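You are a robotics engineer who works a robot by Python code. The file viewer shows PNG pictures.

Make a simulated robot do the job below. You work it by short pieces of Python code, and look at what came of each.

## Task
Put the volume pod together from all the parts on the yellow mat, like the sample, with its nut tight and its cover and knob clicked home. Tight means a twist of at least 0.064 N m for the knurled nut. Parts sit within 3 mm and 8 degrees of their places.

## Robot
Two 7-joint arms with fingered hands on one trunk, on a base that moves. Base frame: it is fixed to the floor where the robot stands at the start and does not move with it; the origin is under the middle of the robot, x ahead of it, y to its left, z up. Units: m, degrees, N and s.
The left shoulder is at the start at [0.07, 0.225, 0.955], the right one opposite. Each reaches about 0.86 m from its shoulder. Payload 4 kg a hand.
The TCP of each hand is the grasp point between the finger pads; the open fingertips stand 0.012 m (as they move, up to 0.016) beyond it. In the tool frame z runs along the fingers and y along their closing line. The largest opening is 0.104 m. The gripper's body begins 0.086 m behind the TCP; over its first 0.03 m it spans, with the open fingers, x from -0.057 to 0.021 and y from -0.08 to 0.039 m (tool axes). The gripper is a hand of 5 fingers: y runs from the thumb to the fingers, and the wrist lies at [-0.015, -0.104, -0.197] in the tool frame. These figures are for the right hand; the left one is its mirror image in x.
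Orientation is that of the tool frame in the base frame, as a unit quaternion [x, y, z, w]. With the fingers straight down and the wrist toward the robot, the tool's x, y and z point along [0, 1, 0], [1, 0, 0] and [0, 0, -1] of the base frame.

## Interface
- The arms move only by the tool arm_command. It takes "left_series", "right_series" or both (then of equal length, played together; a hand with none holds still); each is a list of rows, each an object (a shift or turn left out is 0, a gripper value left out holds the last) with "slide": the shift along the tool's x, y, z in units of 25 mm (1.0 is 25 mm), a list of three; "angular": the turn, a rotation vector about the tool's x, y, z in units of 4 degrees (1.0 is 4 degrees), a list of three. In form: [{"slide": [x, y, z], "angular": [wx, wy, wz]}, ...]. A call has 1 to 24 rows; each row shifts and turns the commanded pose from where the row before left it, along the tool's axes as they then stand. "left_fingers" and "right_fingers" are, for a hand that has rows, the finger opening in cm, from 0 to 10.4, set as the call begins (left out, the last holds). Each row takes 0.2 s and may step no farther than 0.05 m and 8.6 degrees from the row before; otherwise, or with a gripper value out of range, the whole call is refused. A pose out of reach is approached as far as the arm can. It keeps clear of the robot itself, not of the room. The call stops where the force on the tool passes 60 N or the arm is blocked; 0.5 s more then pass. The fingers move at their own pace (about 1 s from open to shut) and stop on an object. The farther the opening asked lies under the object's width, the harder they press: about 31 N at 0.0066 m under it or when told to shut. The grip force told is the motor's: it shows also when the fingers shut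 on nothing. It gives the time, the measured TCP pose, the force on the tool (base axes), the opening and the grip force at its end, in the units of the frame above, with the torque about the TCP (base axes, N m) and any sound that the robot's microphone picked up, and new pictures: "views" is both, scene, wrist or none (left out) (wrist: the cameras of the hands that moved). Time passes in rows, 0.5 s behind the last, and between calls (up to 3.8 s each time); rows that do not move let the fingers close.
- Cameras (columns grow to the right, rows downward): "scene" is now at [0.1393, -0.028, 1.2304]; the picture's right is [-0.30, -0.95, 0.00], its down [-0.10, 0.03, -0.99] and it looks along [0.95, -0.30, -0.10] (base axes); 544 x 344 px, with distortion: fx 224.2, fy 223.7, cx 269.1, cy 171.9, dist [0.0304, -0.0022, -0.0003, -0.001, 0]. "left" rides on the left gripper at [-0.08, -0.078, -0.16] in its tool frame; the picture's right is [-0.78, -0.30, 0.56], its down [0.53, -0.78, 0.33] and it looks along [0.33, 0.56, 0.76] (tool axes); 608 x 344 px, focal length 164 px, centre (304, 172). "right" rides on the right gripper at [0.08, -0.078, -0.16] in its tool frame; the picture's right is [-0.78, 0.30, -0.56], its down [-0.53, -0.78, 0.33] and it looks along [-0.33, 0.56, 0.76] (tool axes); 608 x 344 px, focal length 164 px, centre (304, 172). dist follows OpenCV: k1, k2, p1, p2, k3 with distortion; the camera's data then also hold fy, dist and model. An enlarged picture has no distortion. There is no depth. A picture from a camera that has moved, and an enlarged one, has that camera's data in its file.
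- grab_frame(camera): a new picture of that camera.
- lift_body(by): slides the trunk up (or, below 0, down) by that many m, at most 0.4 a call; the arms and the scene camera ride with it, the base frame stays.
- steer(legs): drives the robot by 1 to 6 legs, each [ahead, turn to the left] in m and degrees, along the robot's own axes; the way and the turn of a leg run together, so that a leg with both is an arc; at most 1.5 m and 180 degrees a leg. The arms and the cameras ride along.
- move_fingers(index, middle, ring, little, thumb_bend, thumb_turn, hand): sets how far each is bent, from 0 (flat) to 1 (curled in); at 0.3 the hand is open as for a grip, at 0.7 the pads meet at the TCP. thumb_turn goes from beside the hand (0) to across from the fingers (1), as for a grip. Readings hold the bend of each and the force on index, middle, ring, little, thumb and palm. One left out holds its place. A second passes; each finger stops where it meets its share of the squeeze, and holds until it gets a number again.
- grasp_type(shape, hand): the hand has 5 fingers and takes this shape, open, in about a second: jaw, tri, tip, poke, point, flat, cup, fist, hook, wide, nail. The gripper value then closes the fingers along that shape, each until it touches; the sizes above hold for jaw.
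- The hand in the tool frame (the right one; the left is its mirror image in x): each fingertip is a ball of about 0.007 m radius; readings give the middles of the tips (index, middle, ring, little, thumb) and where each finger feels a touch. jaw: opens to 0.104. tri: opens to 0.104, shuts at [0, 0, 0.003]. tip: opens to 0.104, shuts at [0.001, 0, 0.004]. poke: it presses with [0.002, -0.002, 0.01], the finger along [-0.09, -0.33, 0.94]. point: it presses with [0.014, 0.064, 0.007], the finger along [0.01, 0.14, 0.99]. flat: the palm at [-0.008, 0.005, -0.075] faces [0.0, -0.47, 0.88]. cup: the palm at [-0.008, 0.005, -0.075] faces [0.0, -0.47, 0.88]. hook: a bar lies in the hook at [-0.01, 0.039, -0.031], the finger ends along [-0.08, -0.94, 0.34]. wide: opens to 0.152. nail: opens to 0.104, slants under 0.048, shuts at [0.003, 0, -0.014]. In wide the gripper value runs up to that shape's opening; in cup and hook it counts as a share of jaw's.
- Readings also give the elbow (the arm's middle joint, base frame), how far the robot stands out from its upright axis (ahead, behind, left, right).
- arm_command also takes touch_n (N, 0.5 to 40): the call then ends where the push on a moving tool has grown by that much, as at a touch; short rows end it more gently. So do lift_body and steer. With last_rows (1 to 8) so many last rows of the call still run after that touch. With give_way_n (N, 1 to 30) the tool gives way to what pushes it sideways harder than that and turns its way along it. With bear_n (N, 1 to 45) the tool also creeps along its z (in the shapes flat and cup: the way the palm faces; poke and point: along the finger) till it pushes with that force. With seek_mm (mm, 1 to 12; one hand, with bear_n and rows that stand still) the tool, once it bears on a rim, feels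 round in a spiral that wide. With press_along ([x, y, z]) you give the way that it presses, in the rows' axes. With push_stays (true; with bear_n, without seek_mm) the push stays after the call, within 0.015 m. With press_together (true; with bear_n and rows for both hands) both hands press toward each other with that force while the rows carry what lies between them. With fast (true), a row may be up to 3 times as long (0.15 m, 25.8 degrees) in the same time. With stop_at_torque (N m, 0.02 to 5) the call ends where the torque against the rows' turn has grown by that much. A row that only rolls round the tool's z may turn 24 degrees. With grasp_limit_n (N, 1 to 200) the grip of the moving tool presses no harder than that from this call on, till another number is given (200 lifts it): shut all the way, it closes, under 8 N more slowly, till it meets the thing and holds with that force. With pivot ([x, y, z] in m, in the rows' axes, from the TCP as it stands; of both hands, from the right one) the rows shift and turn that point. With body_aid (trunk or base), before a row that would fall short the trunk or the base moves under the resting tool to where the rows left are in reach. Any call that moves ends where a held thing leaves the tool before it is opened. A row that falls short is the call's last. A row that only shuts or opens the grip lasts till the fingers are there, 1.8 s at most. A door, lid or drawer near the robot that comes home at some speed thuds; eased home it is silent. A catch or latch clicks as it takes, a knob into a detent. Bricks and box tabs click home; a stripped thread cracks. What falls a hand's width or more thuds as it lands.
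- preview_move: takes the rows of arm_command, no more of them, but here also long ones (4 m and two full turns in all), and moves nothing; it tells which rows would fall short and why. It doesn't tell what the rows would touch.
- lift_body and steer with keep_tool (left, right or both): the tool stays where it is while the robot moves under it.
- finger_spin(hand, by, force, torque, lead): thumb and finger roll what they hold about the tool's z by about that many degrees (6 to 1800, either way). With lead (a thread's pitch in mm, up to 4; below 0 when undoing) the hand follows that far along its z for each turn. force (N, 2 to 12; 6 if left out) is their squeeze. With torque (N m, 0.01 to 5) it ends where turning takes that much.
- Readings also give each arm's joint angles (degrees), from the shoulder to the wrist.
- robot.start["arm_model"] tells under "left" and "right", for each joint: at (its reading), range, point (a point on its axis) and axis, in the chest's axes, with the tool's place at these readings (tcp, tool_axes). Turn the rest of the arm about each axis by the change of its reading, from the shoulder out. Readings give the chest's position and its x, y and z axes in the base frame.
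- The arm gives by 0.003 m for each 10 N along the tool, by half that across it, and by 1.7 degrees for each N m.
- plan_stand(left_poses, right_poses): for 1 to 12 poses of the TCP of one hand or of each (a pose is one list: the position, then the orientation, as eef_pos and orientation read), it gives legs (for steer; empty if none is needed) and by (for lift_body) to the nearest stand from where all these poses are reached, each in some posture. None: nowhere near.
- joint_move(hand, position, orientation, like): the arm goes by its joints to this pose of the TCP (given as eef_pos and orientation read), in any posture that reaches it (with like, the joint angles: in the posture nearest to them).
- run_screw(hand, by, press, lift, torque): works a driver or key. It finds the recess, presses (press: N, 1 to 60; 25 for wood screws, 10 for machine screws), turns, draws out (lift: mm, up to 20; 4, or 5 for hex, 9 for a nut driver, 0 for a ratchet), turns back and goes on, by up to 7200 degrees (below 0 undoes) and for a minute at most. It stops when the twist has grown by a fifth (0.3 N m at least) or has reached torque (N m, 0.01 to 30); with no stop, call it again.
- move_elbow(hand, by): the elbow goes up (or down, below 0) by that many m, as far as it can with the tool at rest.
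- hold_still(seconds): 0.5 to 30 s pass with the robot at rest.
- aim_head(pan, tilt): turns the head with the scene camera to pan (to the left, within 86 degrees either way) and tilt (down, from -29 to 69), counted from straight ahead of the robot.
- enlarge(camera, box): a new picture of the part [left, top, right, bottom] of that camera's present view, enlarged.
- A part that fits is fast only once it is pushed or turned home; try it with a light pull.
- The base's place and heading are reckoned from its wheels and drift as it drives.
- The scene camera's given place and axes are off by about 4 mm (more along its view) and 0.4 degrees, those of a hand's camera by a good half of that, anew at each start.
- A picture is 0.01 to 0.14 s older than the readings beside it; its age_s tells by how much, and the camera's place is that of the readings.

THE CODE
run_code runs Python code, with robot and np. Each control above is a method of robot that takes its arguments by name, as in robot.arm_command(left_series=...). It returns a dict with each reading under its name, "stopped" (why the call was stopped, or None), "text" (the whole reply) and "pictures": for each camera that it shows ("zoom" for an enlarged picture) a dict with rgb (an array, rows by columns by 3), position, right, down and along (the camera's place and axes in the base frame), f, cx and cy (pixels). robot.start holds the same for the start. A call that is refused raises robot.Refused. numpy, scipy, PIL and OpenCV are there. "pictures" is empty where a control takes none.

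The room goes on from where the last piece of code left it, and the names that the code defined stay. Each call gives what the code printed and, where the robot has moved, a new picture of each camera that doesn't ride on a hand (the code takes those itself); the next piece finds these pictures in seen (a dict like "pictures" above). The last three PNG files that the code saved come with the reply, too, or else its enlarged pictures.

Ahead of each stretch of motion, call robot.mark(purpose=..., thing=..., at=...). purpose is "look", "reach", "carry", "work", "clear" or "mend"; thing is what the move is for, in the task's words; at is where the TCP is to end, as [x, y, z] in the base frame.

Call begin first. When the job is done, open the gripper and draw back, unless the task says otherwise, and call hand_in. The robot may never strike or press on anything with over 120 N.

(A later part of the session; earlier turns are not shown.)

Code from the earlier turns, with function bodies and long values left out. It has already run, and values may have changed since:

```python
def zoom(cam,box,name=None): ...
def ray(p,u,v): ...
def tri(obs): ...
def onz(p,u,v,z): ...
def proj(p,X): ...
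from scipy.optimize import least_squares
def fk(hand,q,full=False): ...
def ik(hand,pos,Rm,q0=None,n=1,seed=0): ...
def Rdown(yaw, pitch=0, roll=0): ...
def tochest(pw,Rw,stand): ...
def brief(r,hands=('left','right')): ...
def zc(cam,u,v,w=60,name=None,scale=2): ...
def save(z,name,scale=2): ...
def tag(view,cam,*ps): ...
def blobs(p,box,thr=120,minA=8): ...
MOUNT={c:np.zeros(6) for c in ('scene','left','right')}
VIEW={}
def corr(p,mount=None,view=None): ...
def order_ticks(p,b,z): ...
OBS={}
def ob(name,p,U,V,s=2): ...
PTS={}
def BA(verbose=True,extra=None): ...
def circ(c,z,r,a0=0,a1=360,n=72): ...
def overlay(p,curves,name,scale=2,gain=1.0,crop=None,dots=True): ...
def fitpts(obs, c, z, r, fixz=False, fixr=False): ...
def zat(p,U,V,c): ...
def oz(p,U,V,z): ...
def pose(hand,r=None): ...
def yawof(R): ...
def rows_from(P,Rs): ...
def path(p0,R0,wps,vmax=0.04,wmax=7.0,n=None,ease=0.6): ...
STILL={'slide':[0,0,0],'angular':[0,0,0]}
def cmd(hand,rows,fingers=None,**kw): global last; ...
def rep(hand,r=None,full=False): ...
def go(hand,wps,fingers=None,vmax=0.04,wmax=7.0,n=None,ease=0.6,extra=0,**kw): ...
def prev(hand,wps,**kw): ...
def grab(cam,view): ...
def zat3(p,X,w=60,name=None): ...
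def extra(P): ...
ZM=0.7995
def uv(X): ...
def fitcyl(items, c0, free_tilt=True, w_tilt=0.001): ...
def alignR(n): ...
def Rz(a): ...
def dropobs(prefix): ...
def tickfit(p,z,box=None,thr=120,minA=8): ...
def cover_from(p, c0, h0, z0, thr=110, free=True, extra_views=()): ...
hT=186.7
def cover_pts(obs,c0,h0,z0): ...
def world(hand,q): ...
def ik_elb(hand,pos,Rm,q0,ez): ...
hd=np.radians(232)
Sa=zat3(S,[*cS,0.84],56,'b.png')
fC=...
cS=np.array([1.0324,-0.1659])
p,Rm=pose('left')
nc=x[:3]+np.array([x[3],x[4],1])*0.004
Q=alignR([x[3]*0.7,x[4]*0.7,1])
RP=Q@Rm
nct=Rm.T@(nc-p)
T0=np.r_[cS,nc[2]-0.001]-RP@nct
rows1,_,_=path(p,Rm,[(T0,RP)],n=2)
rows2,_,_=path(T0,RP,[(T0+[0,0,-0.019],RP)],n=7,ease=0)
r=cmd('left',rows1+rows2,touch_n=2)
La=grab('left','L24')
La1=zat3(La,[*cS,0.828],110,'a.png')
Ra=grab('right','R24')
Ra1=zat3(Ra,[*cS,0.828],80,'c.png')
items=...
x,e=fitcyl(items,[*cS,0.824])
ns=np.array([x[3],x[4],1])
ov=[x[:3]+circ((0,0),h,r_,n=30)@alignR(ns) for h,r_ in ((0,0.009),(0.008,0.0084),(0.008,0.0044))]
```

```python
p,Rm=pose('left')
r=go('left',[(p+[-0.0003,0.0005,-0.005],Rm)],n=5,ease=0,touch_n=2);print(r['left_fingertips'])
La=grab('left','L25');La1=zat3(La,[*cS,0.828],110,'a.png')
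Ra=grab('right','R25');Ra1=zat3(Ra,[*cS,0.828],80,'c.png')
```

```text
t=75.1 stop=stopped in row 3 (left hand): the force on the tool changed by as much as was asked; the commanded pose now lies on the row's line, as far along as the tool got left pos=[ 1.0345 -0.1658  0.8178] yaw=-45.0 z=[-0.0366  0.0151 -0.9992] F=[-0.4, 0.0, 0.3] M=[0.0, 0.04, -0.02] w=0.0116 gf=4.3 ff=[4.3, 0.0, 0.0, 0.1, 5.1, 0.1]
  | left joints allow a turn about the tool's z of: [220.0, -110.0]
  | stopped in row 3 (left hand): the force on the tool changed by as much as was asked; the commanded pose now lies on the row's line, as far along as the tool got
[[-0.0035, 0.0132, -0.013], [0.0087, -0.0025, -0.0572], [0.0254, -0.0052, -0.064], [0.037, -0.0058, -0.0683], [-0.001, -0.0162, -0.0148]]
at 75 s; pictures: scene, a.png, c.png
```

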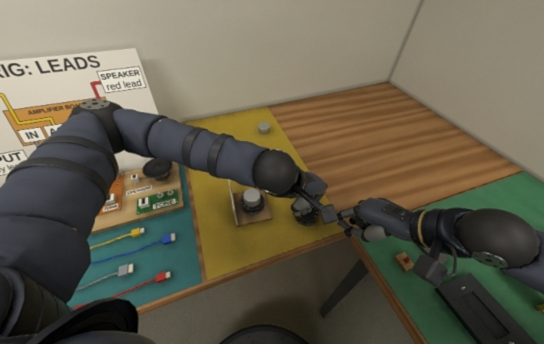

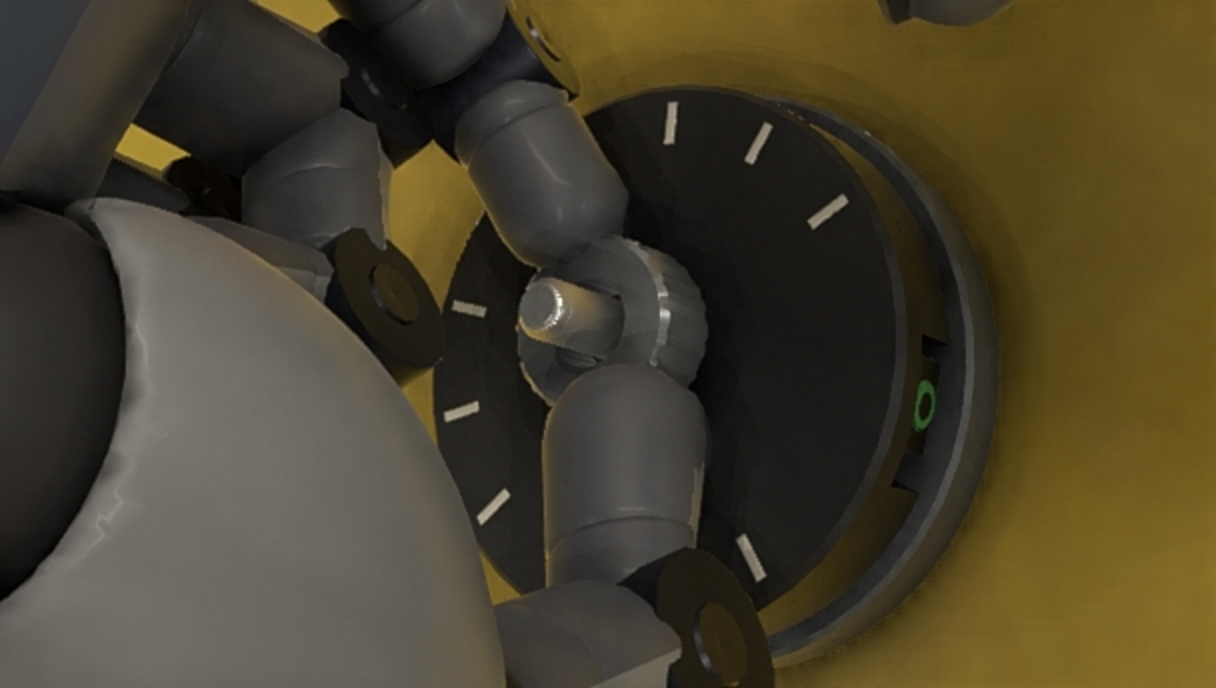

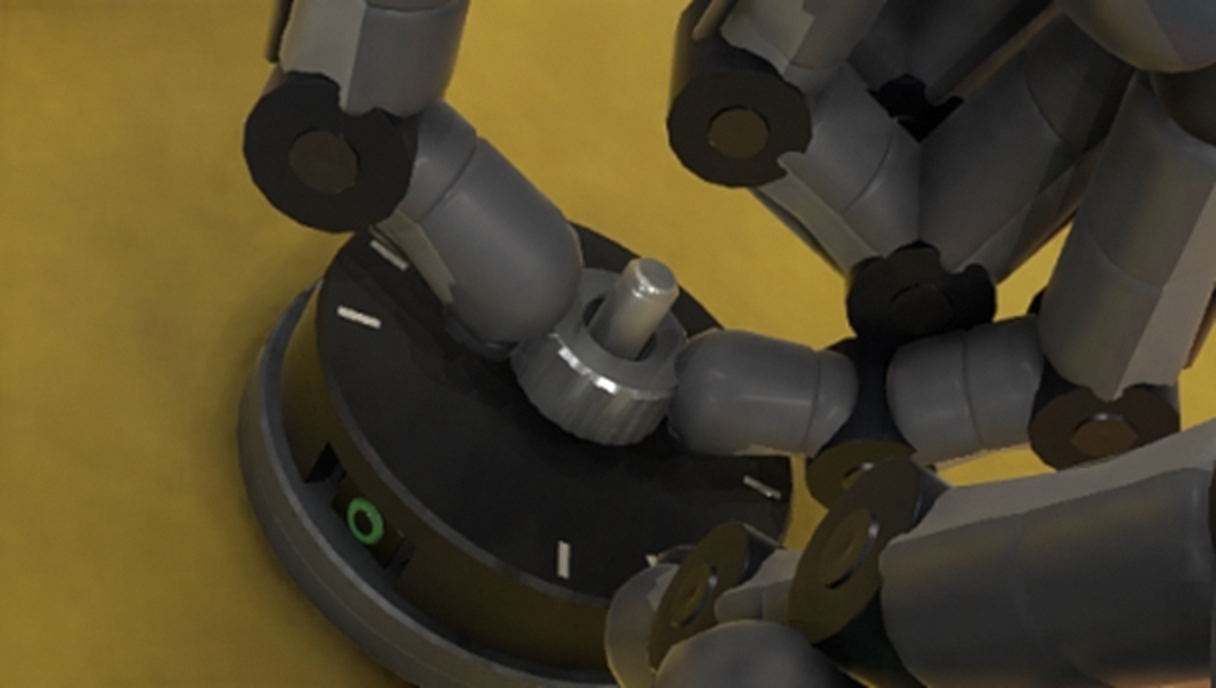

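```python
pr,Rr=pose('right');ball=np.array([0.0136,0.0633,0.0011])
cp=np.r_[cS+0.0225*np.array([np.cos(hd),np.sin(hd)]),0.8205+0.007];T=cp-Rr@ball;print(T-pr)
robot.mark(purpose='reach',thing='pod, to hold it down',at=[float(t) for t in T])
r=go('right',[(T+[-0.001,-0.001,0.007],Rr),(T+[0,0,-0.003],Rr)],n=8,ease=0.3,touch_n=3);rep('left')
pr,Rr=pose('right');print(pr+Rr@ball-np.r_[cS,0.8205])
La=grab('left','L26');La1=zat3(La,[*cS,0.828],130,'a.png')
Ra=grab('right','R26');Ra1=zat3(Ra,[*cS,0.828],100,'c.png')
```

```text
[ 0.016   0.0211 -0.0189]
t=77.6 stop=stopped in row 8 (right hand): the force on the tool changed by as much as was asked; the commanded pose now lies on the row's line, as far along as the tool got right pos=[ 0.9768 -0.2318  0.8178] yaw=36.1 z=[ 0.0108  0.2212 -0.9752] F=[0.1, -0.4, -0.3] M=[-0.01, 0.02, 0.0] w=0.0959 gf=0.0 ff=[0.1, 0.0, 0.1, 0.0, 0.1, 0.0]
  | right joints allow a turn about the tool's z of: [330.0, -10.0]
  | stopped in row 8 (right hand): the force on the tool changed by as much as was asked; the commanded pose now lies on the row's line, as far along as the tool got
t=77.6 stop=stopped in row 8 (right hand): the force on the tool changed by as much as was asked; the commanded pose now lies on the row's line, as far along as the tool got left pos=[ 1.0346 -0.1657  0.8178] yaw=-44.8 z=[-0.0403  0.0136 -0.9991] F=[0.4, 0.4, 1.3] M=[-0.02, 0.0, 0.0] w=0.0116 gf=4.8 ff=[5.3, 0.0, 0.0, 0.1, 5.8, 0.0]
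  | right joints allow a turn about the tool's z of: [330.0, -10.0]
  | stopped in row 8 (right hand): the force on the tool changed by as much as was asked; the commanded pose now lies on the row's line, as far along as the tool got
[-0.0131 -0.0181  0.0075]
at 78 s; pictures: scene, a.png, c.png
```

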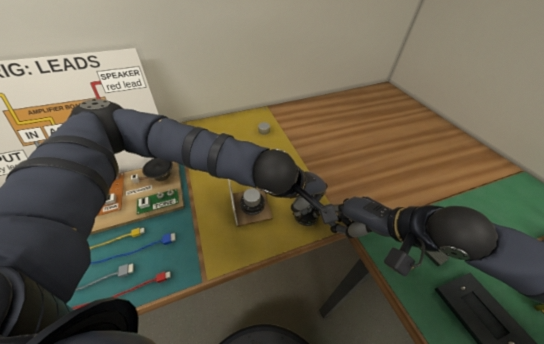

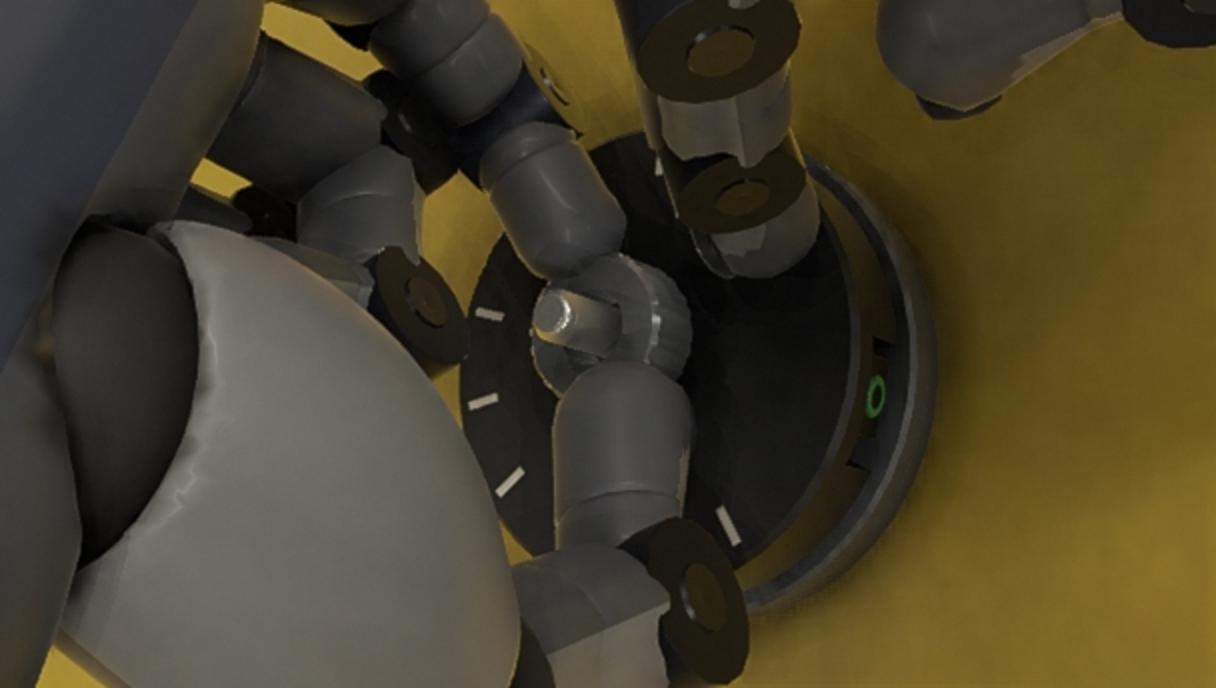

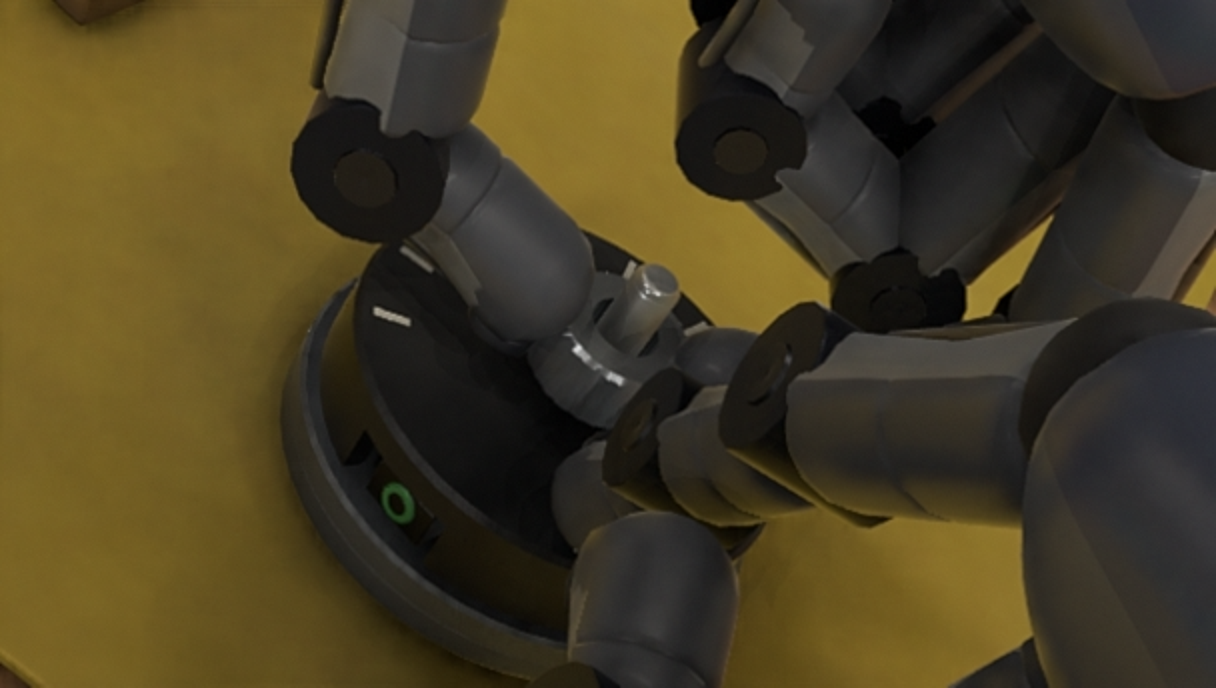

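```python
pr,Rr=pose('right');pa=[float(t) for t in Rr.T@np.array([0,0,-1.])]
robot.mark(purpose='work',thing='pod, to hold it down',at=[float(t) for t in pr])
r=cmd('right',[STILL]*3,bear_n=8,press_along=pa,push_stays=True);rep('right')
p,Rm=pose('left')
robot.mark(purpose='work',thing='knurled nut',at=[float(p[0]),float(p[1]),0.8145])
r=robot.finger_spin(hand='left',by=360,force=6,torque=0.1,lead=1.0);last=r;rep('left');rep('right');print(r['left_fingertips'])
La=grab('left','L27');La1=zat3(La,[*cS,0.828],110,'a.png')
Ra=grab('right','R27');Ra1=zat3(Ra,[*cS,0.828],80,'c.png')
```

```text
t=78.5 stop=None right pos=[ 0.9768 -0.2309  0.8138] yaw=36.0 z=[ 0.018   0.2266 -0.9738] F=[-1.8, -1.9, 5.6] M=[0.28, -0.27, -0.02] w=0.0 gf=0.1 ff=[6.1, 0.1, 0.0, 0.0, 0.0, 0.0]
  | left_mean force: [0.16, 0.58, 0.39]
  | right_mean force: [-0.22, -0.84, 2.88]
  | right joints allow a turn about the tool's z of: [330.0, -10.0]
t=104.8 stop=None left pos=[ 1.0344 -0.1647  0.8174] yaw=-44.9 z=[-0.0366  0.0151 -0.9992] F=[0.0, 0.0, 0.0] M=[-0.01, -0.01, 0.02] w=0.0196 gf=0.0 ff=[0.0, 0.1, 0.1, 0.0, 0.0, 0.0]
  | fingers rolled: 360.0
  | strokes: 13
t=104.8 stop=None right pos=[ 0.9782 -0.2312  0.8137] yaw=36.3 z=[ 0.0252  0.2337 -0.972 ] F=[-0.1, 0.8, 7.7] M=[0.38, -0.34, -0.02] w=0.0 gf=0.0 ff=[8.3, 0.0, 0.0, 0.1, 0.0, 0.0]
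  | fingers rolled: 360.0
  | strokes: 13
[[-0.0028, 0.0186, -0.013], [0.0096, -0.0026, -0.0489], [0.0248, -0.0057, -0.0576], [0.0363, -0.0076, -0.0632], [-0.0034, -0.017, -0.0162]]
at 105 s; pictures: scene, a.png, c.png
```

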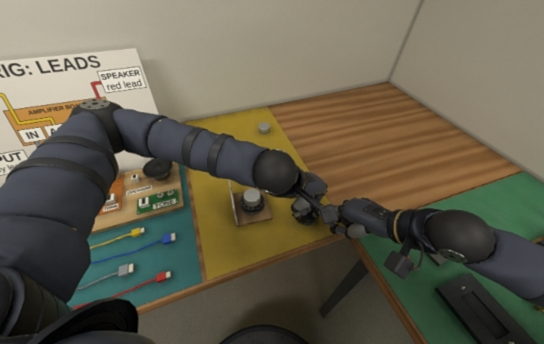

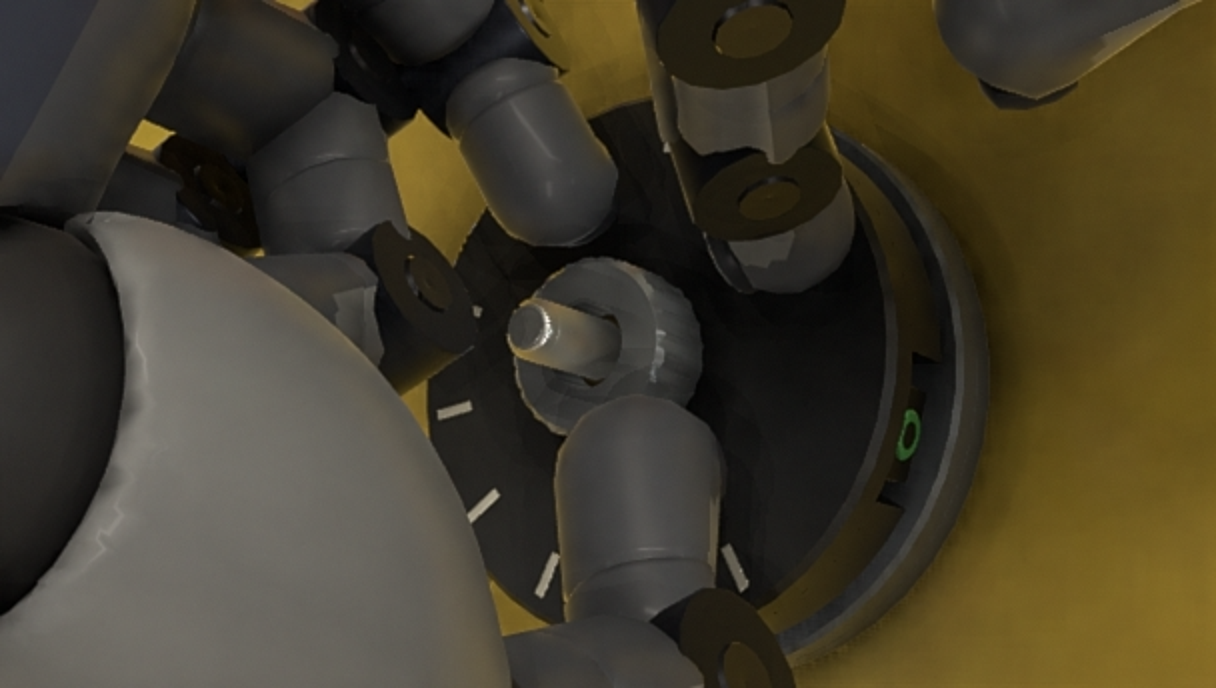

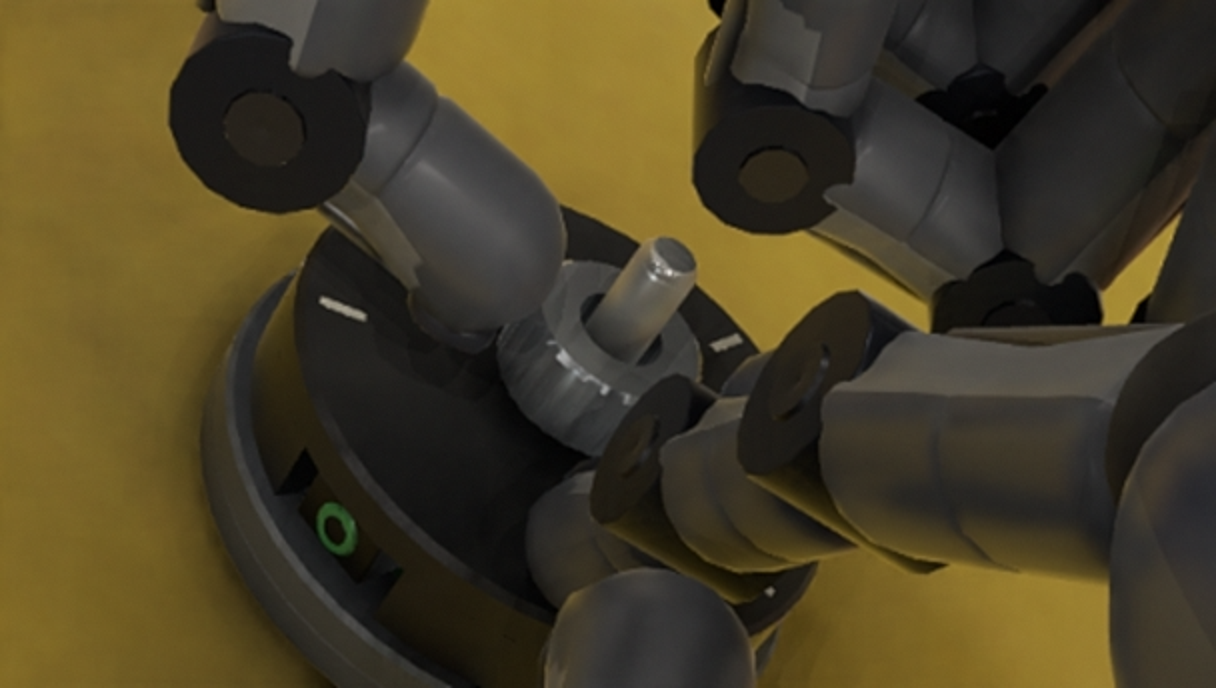

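```python
def nut_h(p,sh,top,bot,hole=()):
    # heights of the nut's underside below the shaft's top, from one view
    q=corr(p);c=onz(q,sh[0]/2,sh[1]/2,0.8403)
    its=[(t,0.0078,0.0088) for t in top]+[(t,0,0.0089) for t in bot]+[(t,0.008,0.0044) for t in hole]
    f=lambda z:[np.linalg.norm(onz(q,t[0]/2,t[1]/2,z[0]+h)[:2]-c[:2])-r for t,h,r in its]
    s=least_squares(f,[0.823],x_scale=1e-3);return round((s.x[0]-0.8205)*1000,2),c[:2],np.round(s.fun*1000,1)
print(nut_h(La1,(527,325),[(514,365),(535,412),(660,345),(645,285),(605,258)],[(702,350),(688,295),(690,398)],[(621,335),(598,382)]))
print(nut_h(Ra1,(673,256),[(563,355),(595,387),(625,400),(580,262),(700,360)],[(497,355),(515,405),(550,437),(590,457)],[(581,310),(600,348),(635,366),(662,345)]))
X,e=tri([(corr(La1),527/2,325/2),(corr(Ra1),673/2,256/2)]);Xj,e2=tri([(corr(La1),908/2,434/2),(corr(Ra1),336/2,529/2)]);print(X,e,Xj,e2,np.degrees(np.arctan2(Xj[1]-X[1],Xj[0]-X[0]))%360)
d=PTS['d_jk']-PTS['c_sh'];print(np.degrees(np.arctan2(d[1],d[0]))%360)
print(last['text'])
```

```text
(np.float64(1.71), array([ 1.0336, -0.1652]), array([ 0.1, -0.1, -0.1, -0.2, -0.1,  0.1,  0.3,  0.1, -0.1, -0. ]))
(np.float64(1.75), array([ 1.0323, -0.1661]), array([-0.3,  0.3,  0.1, -0.2, -0. , -0.1,  0.1,  0. ,  0.2, -0.3, -0.3,
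       -0. ,  0.1]))
[ 1.0347 -0.1651  0.8386] [0.00014416985827117603, 0.00014416985827111258] [ 1.0064 -0.1675  0.8107] [4.757916150640804e-05, 4.757916150659737e-05] 184.8481830156923
186.93047583395463
time: 104.8
left_eef_pos: [1.0344, -0.1647, 0.8174]
left_orientation: [0.923, 0.383, -0.014, -0.014]
left_force: [0.0, 0.0, 0.0]
left_moment: [-0.01, -0.01, 0.02]
left_gripper_width: 0.0196
left_finger_force: 0.0
left_shape: nail
left_bend: [0.72, 0.94, 0.96, 0.97, 0.5, 1.0]
left_finger forces: [0.0, 0.1, 0.1, 0.0, 0.0, 0.0]
left_fingertips: [[-0.0028, 0.0186, -0.013], [0.0096, -0.0026, -0.0489], [0.0248, -0.0057, -0.0576], [0.0363, -0.0076, -0.0632], [-0.0034, -0.017, -0.0162]]
left_joint angles: [81.7, 33.5, -94.3, 126.1, 47.2, -71.3, 68.8]
left_elbow: [1.0515, 0.2172, 1.0391]
right_eef_pos: [0.9782, -0.2312, 0.8137]
right_orientation: [0.442, 0.889, 0.111, -0.041]
right_force: [-0.1, 0.8, 7.7]
right_still pressing with: 8
right_moment: [0.38, -0.34, -0.02]
right_gripper_width: 0.0
right_finger_force: 0.0
right_shape: point
right_bend: [0.29, 1.0, 1.0, 1.0, 0.99, 0.87]
right_finger forces: [8.3, 0.0, 0.0, 0.1, 0.0, 0.0]
right_fingertips: [[0.0148, 0.0623, 0.0005], [-0.0095, -0.0072, -0.0568], [-0.0245, -0.0107, -0.063], [-0.037, -0.0095, -0.0671], [0.0184, 0.0305, -0.0268]]
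right_touch: [[0.0114, 0.063, 0.0049], -, -, -, -]
right_joint angles: [54.2, 56.0, -71.8, 133.3, -124.5, 48.3, -150.0]
right_elbow: [0.7258, -0.6086, 0.9675]
trunk travel left (down, up): [-0.577, 0.363]
robot x, y, heading: [0.6152, -0.0736, -14.1]
stands out: [0.485, 0.27, 0.454, 0.558]
chest position: [0.6135, -0.0756, 1.082]
chest axes: [[0.9702, -0.2421, 0.0006], [0.2421, 0.9702, 0.0], [-0.0005, 0.0002, 1.0]]
head pan, tilt: [17.0, 48.1]
fingers rolled: 360.0
strokes: 13
at 105 s; pictures: none, as the robot has not moved
```

```python
p,Rm=pose('left');pv=np.array([-0.002,0,-0.014]);RP=Rdown(-45,1.3);c_=p+Rm@pv;T=c_+[0,0,-0.0017]-RP@pv;print(T-p,RP[:,2])
r=go('left',[(T,RP)],n=2);rep('right')
r=robot.finger_spin(hand='left',by=720,force=8,torque=0.1,lead=1.0);last=r;rep('left');rep('right');print(r['left_fingertips'])
La=grab('left','L28');La1=zat3(La,[*cS,0.828],110,'a.png')
Ra=grab('right','R28');Ra1=zat3(Ra,[*cS,0.828],80,'c.png')
```

```text
[ 0.0007 -0.0004 -0.0017] [ 0.016  -0.016  -0.9997]
t=105.7 stop=None left pos=[ 1.0344 -0.1654  0.8158] yaw=-45.0 z=[ 0.0161 -0.0128 -0.9998] F=[0.1, 0.8, 0.0] M=[-0.04, 0.01, -0.01] w=0.0218 gf=0.1 ff=[0.1, 0.0, 0.0, 0.0, 0.0, 0.0]
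  | left joints allow a turn about the tool's z of: [230.0, -100.0]
t=105.7 stop=None right pos=[ 0.9781 -0.2312  0.8135] yaw=36.3 z=[ 0.027   0.2328 -0.9721] F=[0.2, 1.6, 8.2] M=[0.4, -0.38, 0.01] w=0.0961 gf=0.1 ff=[8.1, 0.0, 0.1, 0.1, 0.0, 0.0]
  | left joints allow a turn about the tool's z of: [230.0, -100.0]
t=188.1 stop=it turns too hard, or the strokes slip, at about 0.08 N m left pos=[ 1.0358 -0.166   0.8197] yaw=-23.8 z=[ 0.0231 -0.0208 -0.9995] F=[-0.6, 0.2, 0.6] M=[0.02, 0.01, 0.01] w=0.0353 gf=0.0 ff=[0.1, 0.1, 0.1, 0.1, 0.1, 0.0]
  | fingers rolled: 523.0
  | strokes: 15
  | stopped: it turns too hard, or the strokes slip, at about 0.08 N m
t=188.1 stop=it turns too hard, or the strokes slip, at about 0.08 N m right pos=[ 0.9781 -0.2309  0.8138] yaw=36.3 z=[ 0.0279  0.2345 -0.9717] F=[-0.2, -0.4, 8.9] M=[0.42, -0.38, 0.02] w=0.0 gf=0.1 ff=[9.1, 0.0, 0.0, 0.1, 0.0, 0.0]
  | fingers rolled: 523.0
  | strokes: 15
  | stopped: it turns too hard, or the strokes slip, at about 0.08 N m
[[-0.0025, 0.0258, -0.0139], [0.0096, -0.005, -0.0468], [0.0249, -0.0064, -0.0561], [0.0365, -0.0076, -0.0617], [-0.0015, -0.0247, -0.0149]]
at 188 s; pictures: scene, a.png, c.png
```

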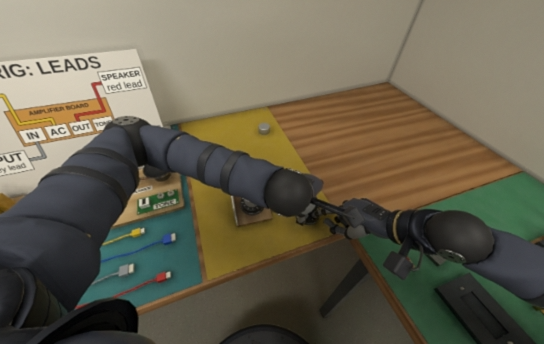

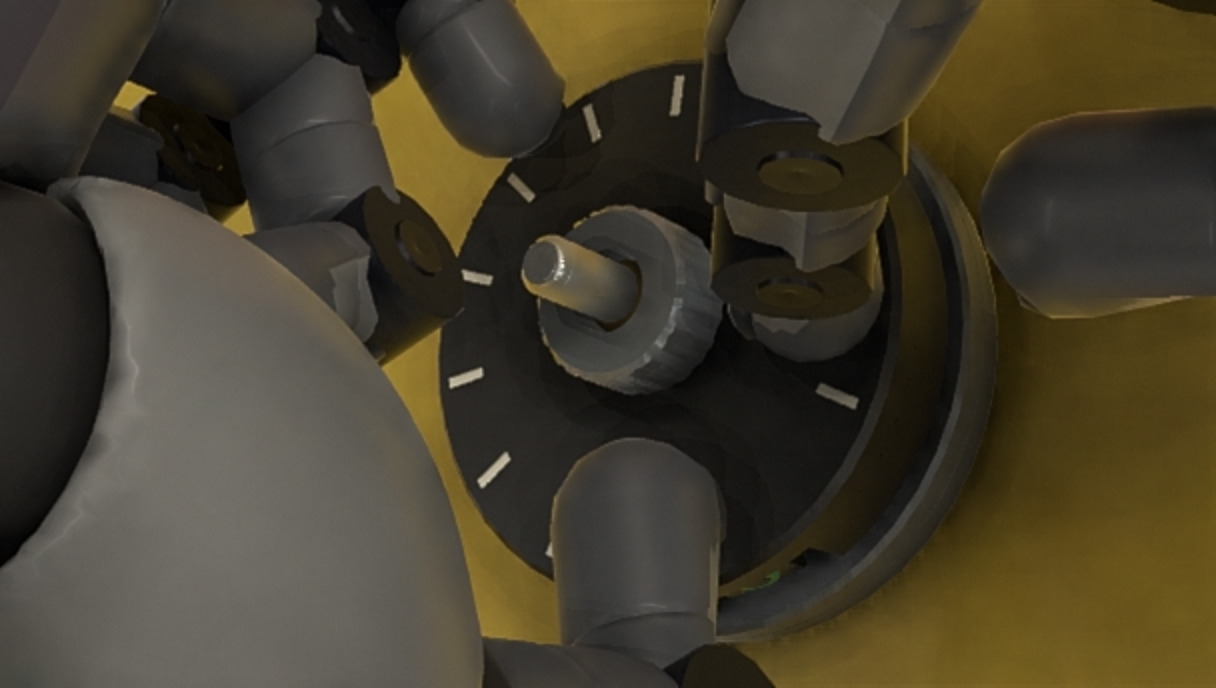

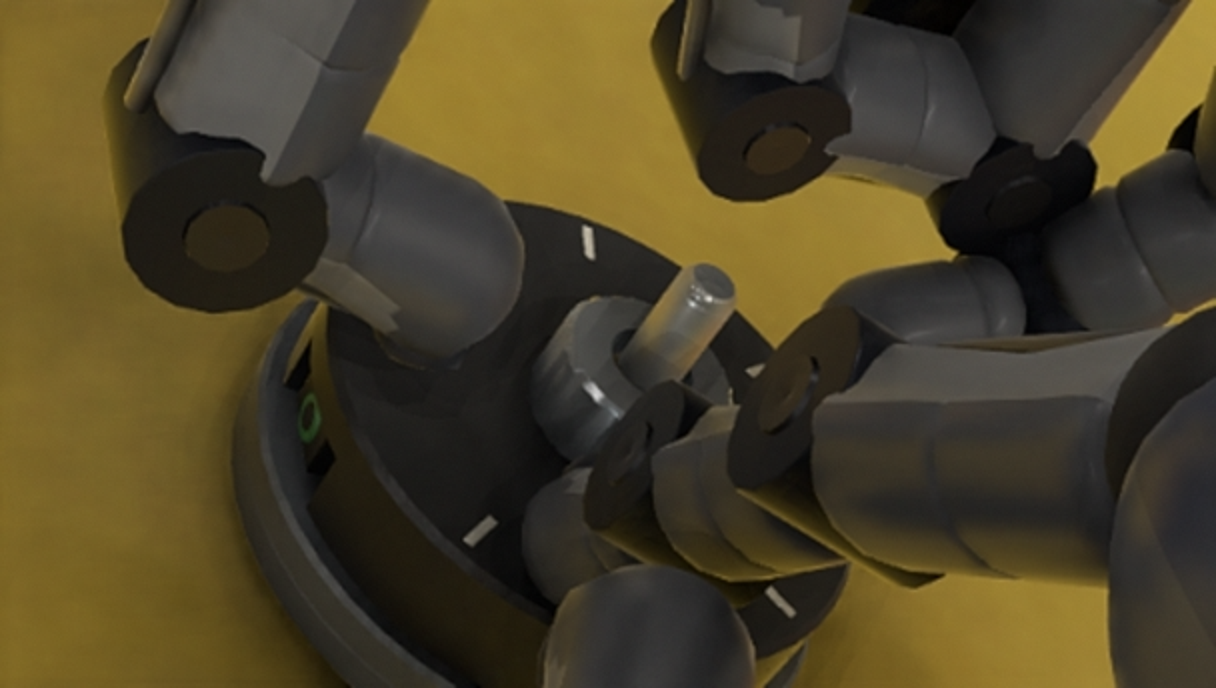

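```python
print(nut_h(La1,(542,263),[(541,325),(575,375),(680,300),(662,232),(620,206),(650,360)],[(722,300),(700,240),(680,382),(640,393)],[(641,285),(610,331),(630,318)]))
print(nut_h(Ra1,(712,283),[(570,350),(595,395),(600,296),(725,375)],[(531,390),(545,432),(570,460)],[(613,350),(622,330),(630,385)]))
X,e=tri([(corr(La1),542/2,263/2),(corr(Ra1),712/2,283/2)]);print(X,e)
for h0 in (160,):
    fC=cover_pts([(La1,0,837,395),(La1,3,678,95),(La1,4,592,123),(La1,5,521,187),(La1,6,477,277),(La1,7,465,378),(La1,8,494,470),(Ra1,0,480,531),(Ra1,3,780,602)],X[:2],h0,0.82);print(fC)
print(last['text'])
S=grab('scene','S28');Sa=zat3(S,[*cS,0.82],70,'b.png');save(La,'a.png');save(Ra,'c.png')
```

```text
(np.float64(0.51), array([ 1.0358, -0.17  ]), array([-0.2,  0.2,  0.1, -0.5,  0.1,  0.4, -0.1,  0.1,  0.1, -0.1, -0.3,
       -0.1, -0.1]))
(np.float64(0.57), array([ 1.0343, -0.1699]), array([-0. ,  0.2, -0.1, -0.1, -0.3, -0.2, -0.2, -0.3,  0. ,  0.2]))
[ 1.0366 -0.1692  0.8388] [0.0004353906285165643, 0.00043539062851650405]
{'c': array([ 1.0369, -0.1644,  0.8158]), 'h': np.float64(167.19712690701263), 'n': array([-0.0639,  0.117 ,  1.    ]), 'rms': 2.208144801727303}
time: 188.1
left_eef_pos: [1.0358, -0.166, 0.8197]
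left_orientation: [0.838, 0.546, 0.004, 0.015]
left_force: [-0.6, 0.2, 0.6]
left_moment: [0.02, 0.01, 0.01]
left_gripper_width: 0.0353
left_finger_force: 0.0
left_shape: nail
left_bend: [0.68, 0.93, 0.95, 0.96, 0.49, 1.0]
left_finger forces: [0.1, 0.1, 0.1, 0.1, 0.1, 0.0]
left_fingertips: [[-0.0025, 0.0258, -0.0139], [0.0096, -0.005, -0.0468], [0.0249, -0.0064, -0.0561], [0.0365, -0.0076, -0.0617], [-0.0015, -0.0247, -0.0149]]
left_joint angles: [75.5, 27.4, -90.5, 127.8, 36.7, -91.5, 89.2]
left_elbow: [1.0538, 0.1861, 1.0051]
right_eef_pos: [0.9781, -0.2309, 0.8138]
right_orientation: [0.442, 0.889, 0.112, -0.04]
right_force: [-0.2, -0.4, 8.9]
right_still pressing with: 8
right_moment: [0.42, -0.38, 0.02]
right_gripper_width: 0.0
right_finger_force: 0.1
right_shape: point
right_bend: [0.28, 1.0, 1.0, 1.0, 0.99, 0.87]
right_finger forces: [9.1, 0.0, 0.0, 0.1, 0.0, 0.0]
right_fingertips: [[0.0145, 0.0628, 0.0007], [-0.0095, -0.0072, -0.0568], [-0.0245, -0.0107, -0.063], [-0.037, -0.0095, -0.0671], [0.0184, 0.0305, -0.0268]]
right_touch: [[0.0127, 0.0621, 0.0048], -, -, -, -]
right_joint angles: [53.9, 55.9, -71.8, 133.2, -124.7, 48.1, -150.1]
right_elbow: [0.7236, -0.6055, 0.9691]
trunk travel left (down, up): [-0.579, 0.361]
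robot x, y, heading: [0.6152, -0.0736, -14.1]
stands out: [0.494, 0.27, 0.418, 0.558]
chest position: [0.6126, -0.075, 1.0833]
chest axes: [[0.9702, -0.2422, 0.0007], [0.2422, 0.9702, 0.0], [-0.0007, 0.0001, 1.0]]
head pan, tilt: [17.0, 48.1]
fingers rolled: 523.0
strokes: 15
stopped: it turns too hard, or the strokes slip, at about 0.08 N m
at 188 s; pictures: b.png, a.png, c.png
```

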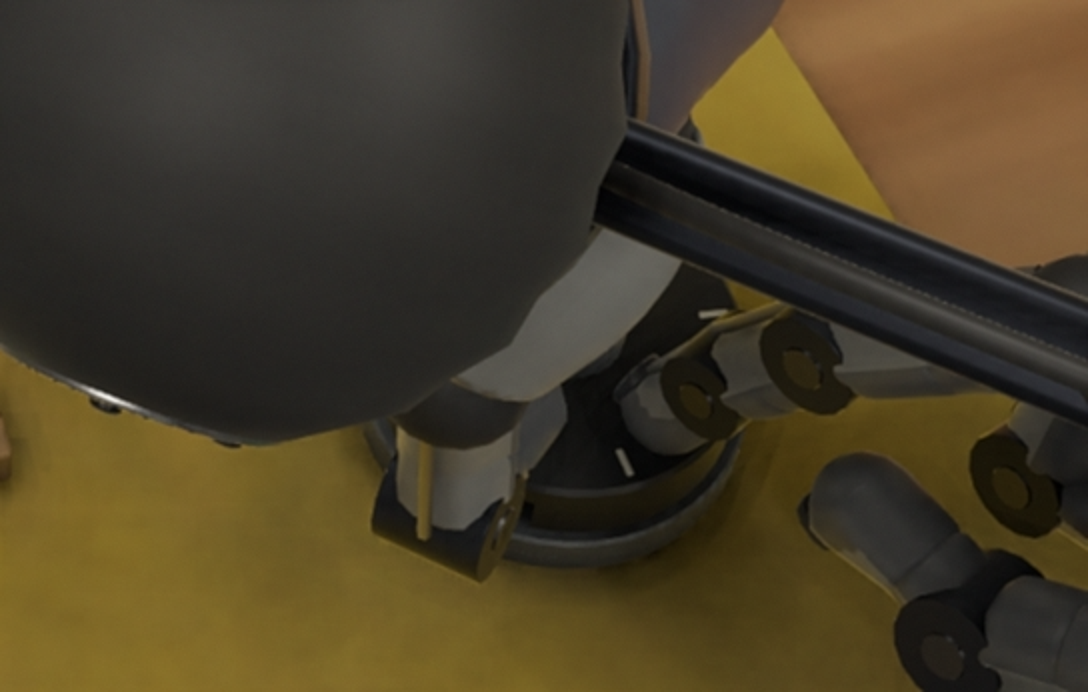

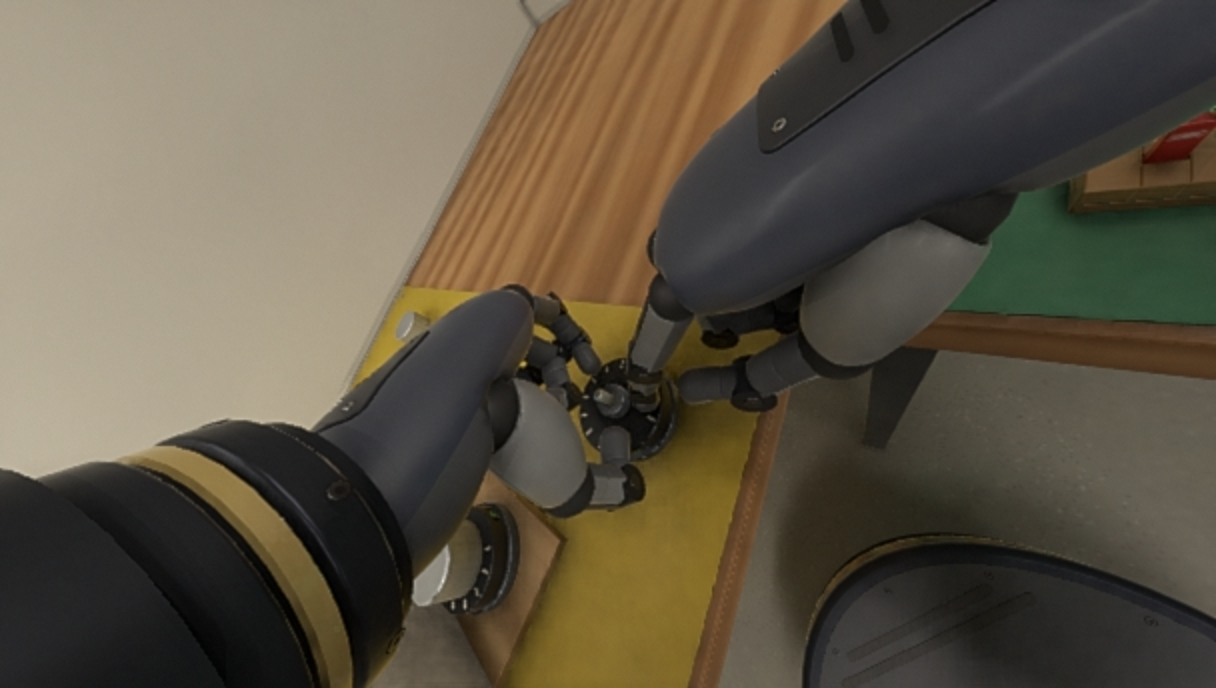

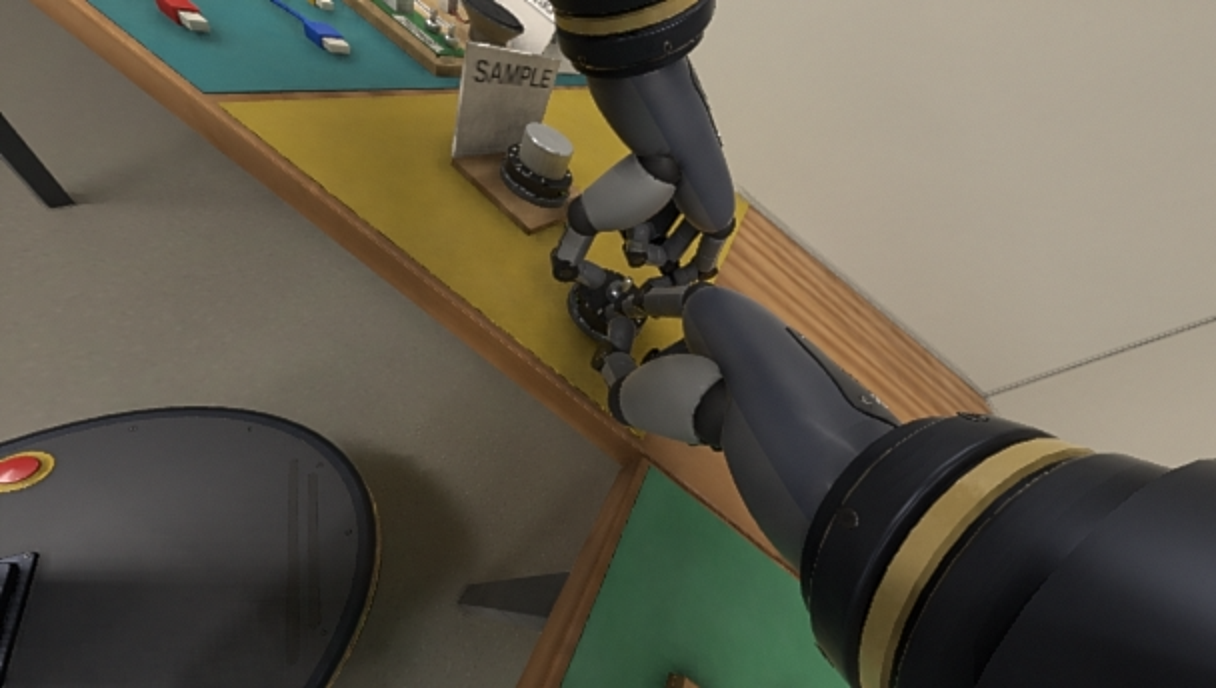

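```python
def circfit(X):
    A=np.c_[2*X[:,:2],np.ones(len(X))];s=np.linalg.lstsq(A,(X[:,:2]**2).sum(1),rcond=None)[0];c=s[:2]
    return c,np.sqrt(s[2]+c@c),np.degrees(np.arctan2(X[:,1]-c[1],X[:,0]-c[0]))%360
tk=[(837,395),(678,95),(592,123),(521,187),(477,277),(465,378),(494,470)]
for z in (0.8195,0.8205,0.8215):
    c,rad,a=circfit(np.array([oz(La1,*t,z) for t in tk]));print(z,c,rad,a)
c,rad,a=circfit(np.array([oz(La1,*t,0.8205) for t in tk]))
print('shaft top',zat(La1,542,263,c),'cover',0.8205-ZM)
for t in [(722,300),(700,240),(680,382),(640,393)]: print('bot',np.linalg.norm(oz(La1,*t,0.8205)[:2]-c))
for t in [(541,325),(575,375),(680,300),(662,232),(620,206),(650,360)]: print('top',np.linalg.norm(oz(La1,*t,0.8283)[:2]-c))
ov=[circ(c,0.8205,0.009,n=36),circ(c,0.8285,0.0084,n=36),circ(c,0.8285,0.0044,n=24),circ(c,0.8205,0.0283)]
La2=zat3(La,[*c,0.828],50);overlay(La2,ov,'a.png',gain=1.8)
cR,_,aR=circfit(np.array([oz(Ra1,*t,0.8205) for t in [(480,531),(780,602),(588,243)]]));print(cR,aR)
Ra2=zat3(Ra,[*c,0.826],40);save(dict(rgb=np.clip(Ra2['rgb']*2.0,0,255).astype(np.uint8)),'b.png')
```

```text
0.8195 [ 1.0365 -0.169 ] 0.024374935553047934 [198.8399 306.3249 333.5709   0.5225  27.4387  54.6226  81.6843]
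0.8205 [ 1.0358 -0.1693] 0.02422132889936948 [198.8399 306.3249 333.5709   0.5225  27.4387  54.6226  81.6843]
0.8215 [ 1.0351 -0.1695] 0.024067722245751294 [198.8399 306.3249 333.5709   0.5225  27.4387  54.6226  81.6843]
shaft top (np.float64(0.0405), np.float64(-0.0007)) cover 0.02100000000000002
bot 0.009022544534229668
bot 0.009585181875423239
bot 0.00850306300734278
bot 0.008178862605434012
top 0.008339148116533256
top 0.008364405071727357
top 0.008885694317489203
top 0.008850240222986461
top 0.00958432183839173
top 0.008796967393450142
[ 1.0347 -0.1693] [198.0184 279.6259  55.3674]
at 188 s; pictures: a.png, b.png
```

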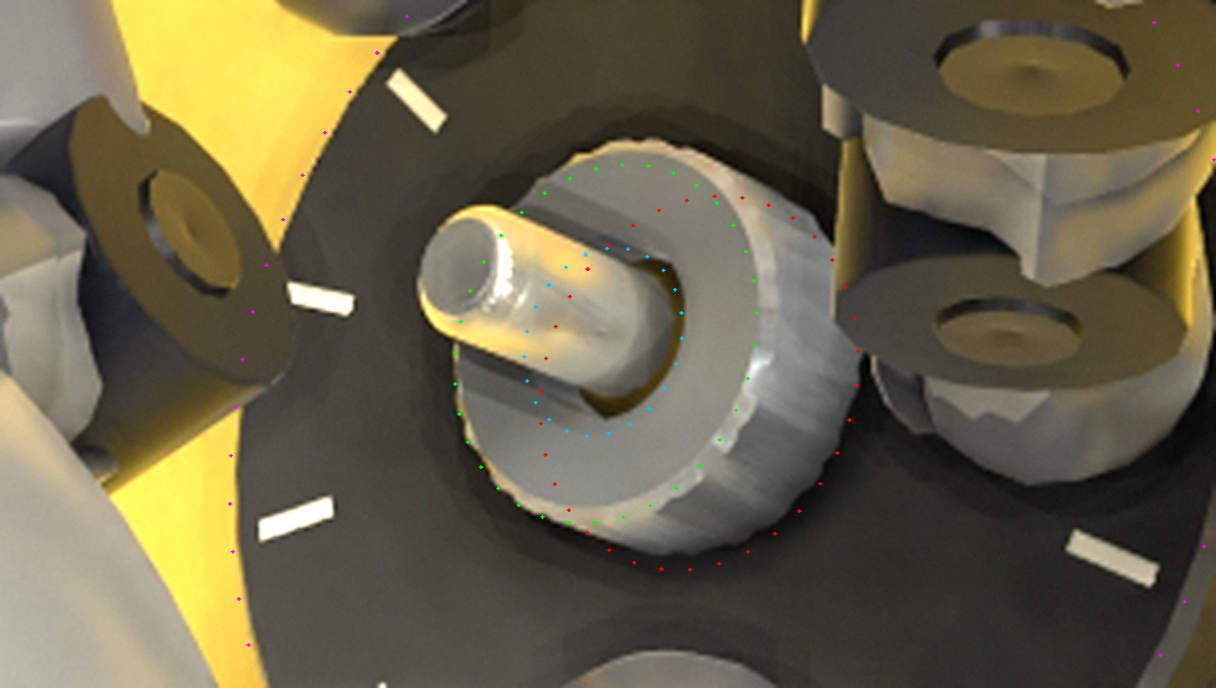

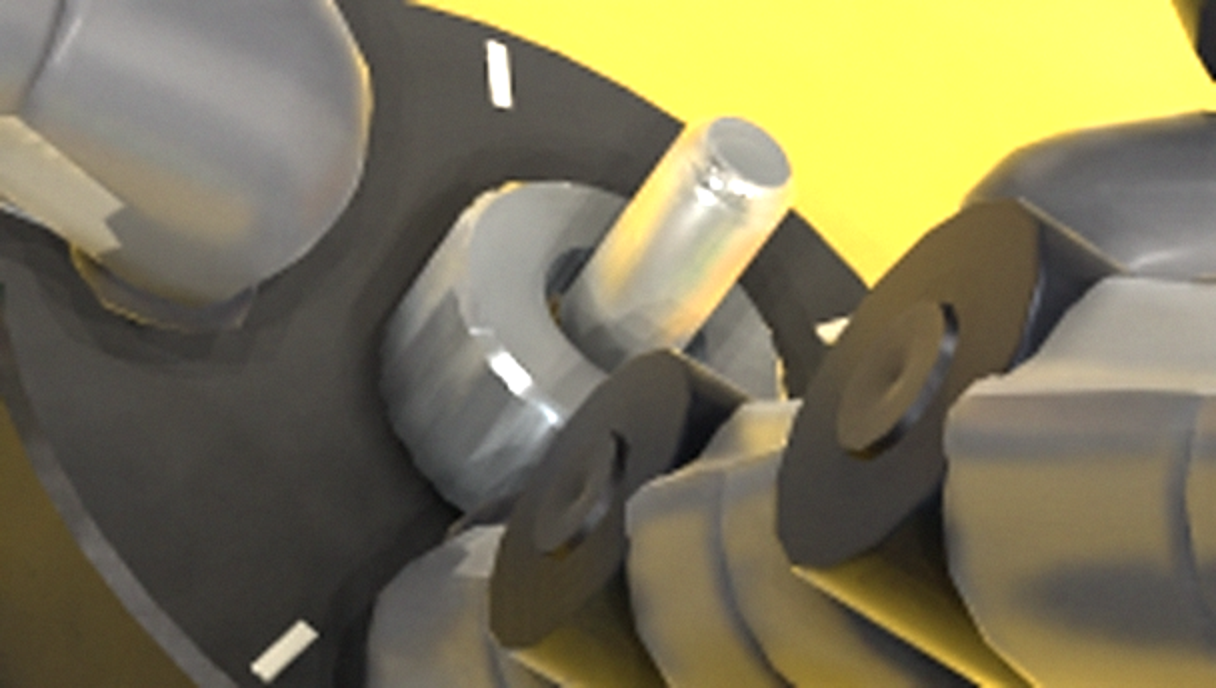

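```python
def camA(p): q=corr(p);return q['position'],np.array([q['right'],q['down'],q['along']]).T
o23,A23=camA(OBS['e_nut'][0][0]);Xc=A23.T@(PTS['e_nut']-o23)
o,A=camA(La1);held=o+A@Xc;nutw=np.r_[oz(La1,542,263,0.840)[:2],0.8285];print(held,nutw,nutw-held)
pr,Rr=pose('right');pa=[float(t) for t in Rr.T@np.array([0,0,-1.])]
robot.mark(purpose='work',thing='pod, to hold it down',at=[float(t) for t in pr])
r=cmd('right',[STILL]*4,bear_n=17,press_along=pa,push_stays=True);rep('right')
p,Rm=pose('left');d=nutw-held+[0,0,0.0008]
robot.mark(purpose='work',thing='knurled nut',at=[float(t) for t in p+d])
r=go('left',[(p+d*[1,1,0.4],Rm),(p+d,Rm)],n=4,fingers=2.7,touch_n=3);rep('right');print(r['left_fingertips'])
La=grab('left','L29');La1=zat3(La,[*nutw[:2],0.828],110,'a.png')
Ra=grab('right','R29');Ra1=zat3(Ra,[*nutw[:2],0.828],80,'c.png')
```

```text
[ 1.0351 -0.168   0.8342] [ 1.036  -0.1699  0.8285] [ 0.001  -0.0019 -0.0057]
t=189.3 stop=None right pos=[ 0.9778 -0.2308  0.8085] yaw=36.2 z=[ 0.0386  0.2468 -0.9683] F=[-1.7, -3.6, 13.3] M=[0.71, -0.66, 0.01] w=0.0959 gf=0.0 ff=[13.7, 0.0, 0.1, 0.1, 0.0, 0.1]
  | left_mean force: [-0.2, -0.06, 0.1]
  | right_mean force: [-1.53, -1.36, 12.18]
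  | right joints allow a turn about the tool's z of: [100.0, -10.0]
t=191.2 stop=None left pos=[ 1.0369 -0.1672  0.8154] yaw=-24.0 z=[ 0.0219 -0.0191 -0.9996] F=[-0.6, -0.6, -1.5] M=[-0.01, 0.0, 0.02] w=0.0269 gf=0.2 ff=[0.1, 0.0, 0.1, 0.0, 0.0, 0.0]
  | left joints allow a turn about the tool's z of: [250.0, -80.0]
t=191.2 stop=None right pos=[ 0.9783 -0.2307  0.8083] yaw=36.1 z=[ 0.0448  0.2502 -0.9672] F=[-1.9, -1.8, 16.4] M=[0.81, -0.73, 0.01] w=0.0 gf=0.1 ff=[16.6, 0.1, 0.1, 0.0, 0.0, 0.0]
  | left joints allow a turn about the tool's z of: [250.0, -80.0]
[[-0.0021, 0.021, -0.014], [0.0096, -0.005, -0.0468], [0.0239, -0.0072, -0.0544], [0.0365, -0.0076, -0.0617], [-0.002, -0.0218, -0.0143]]
at 191 s; pictures: scene, a.png, c.png
```

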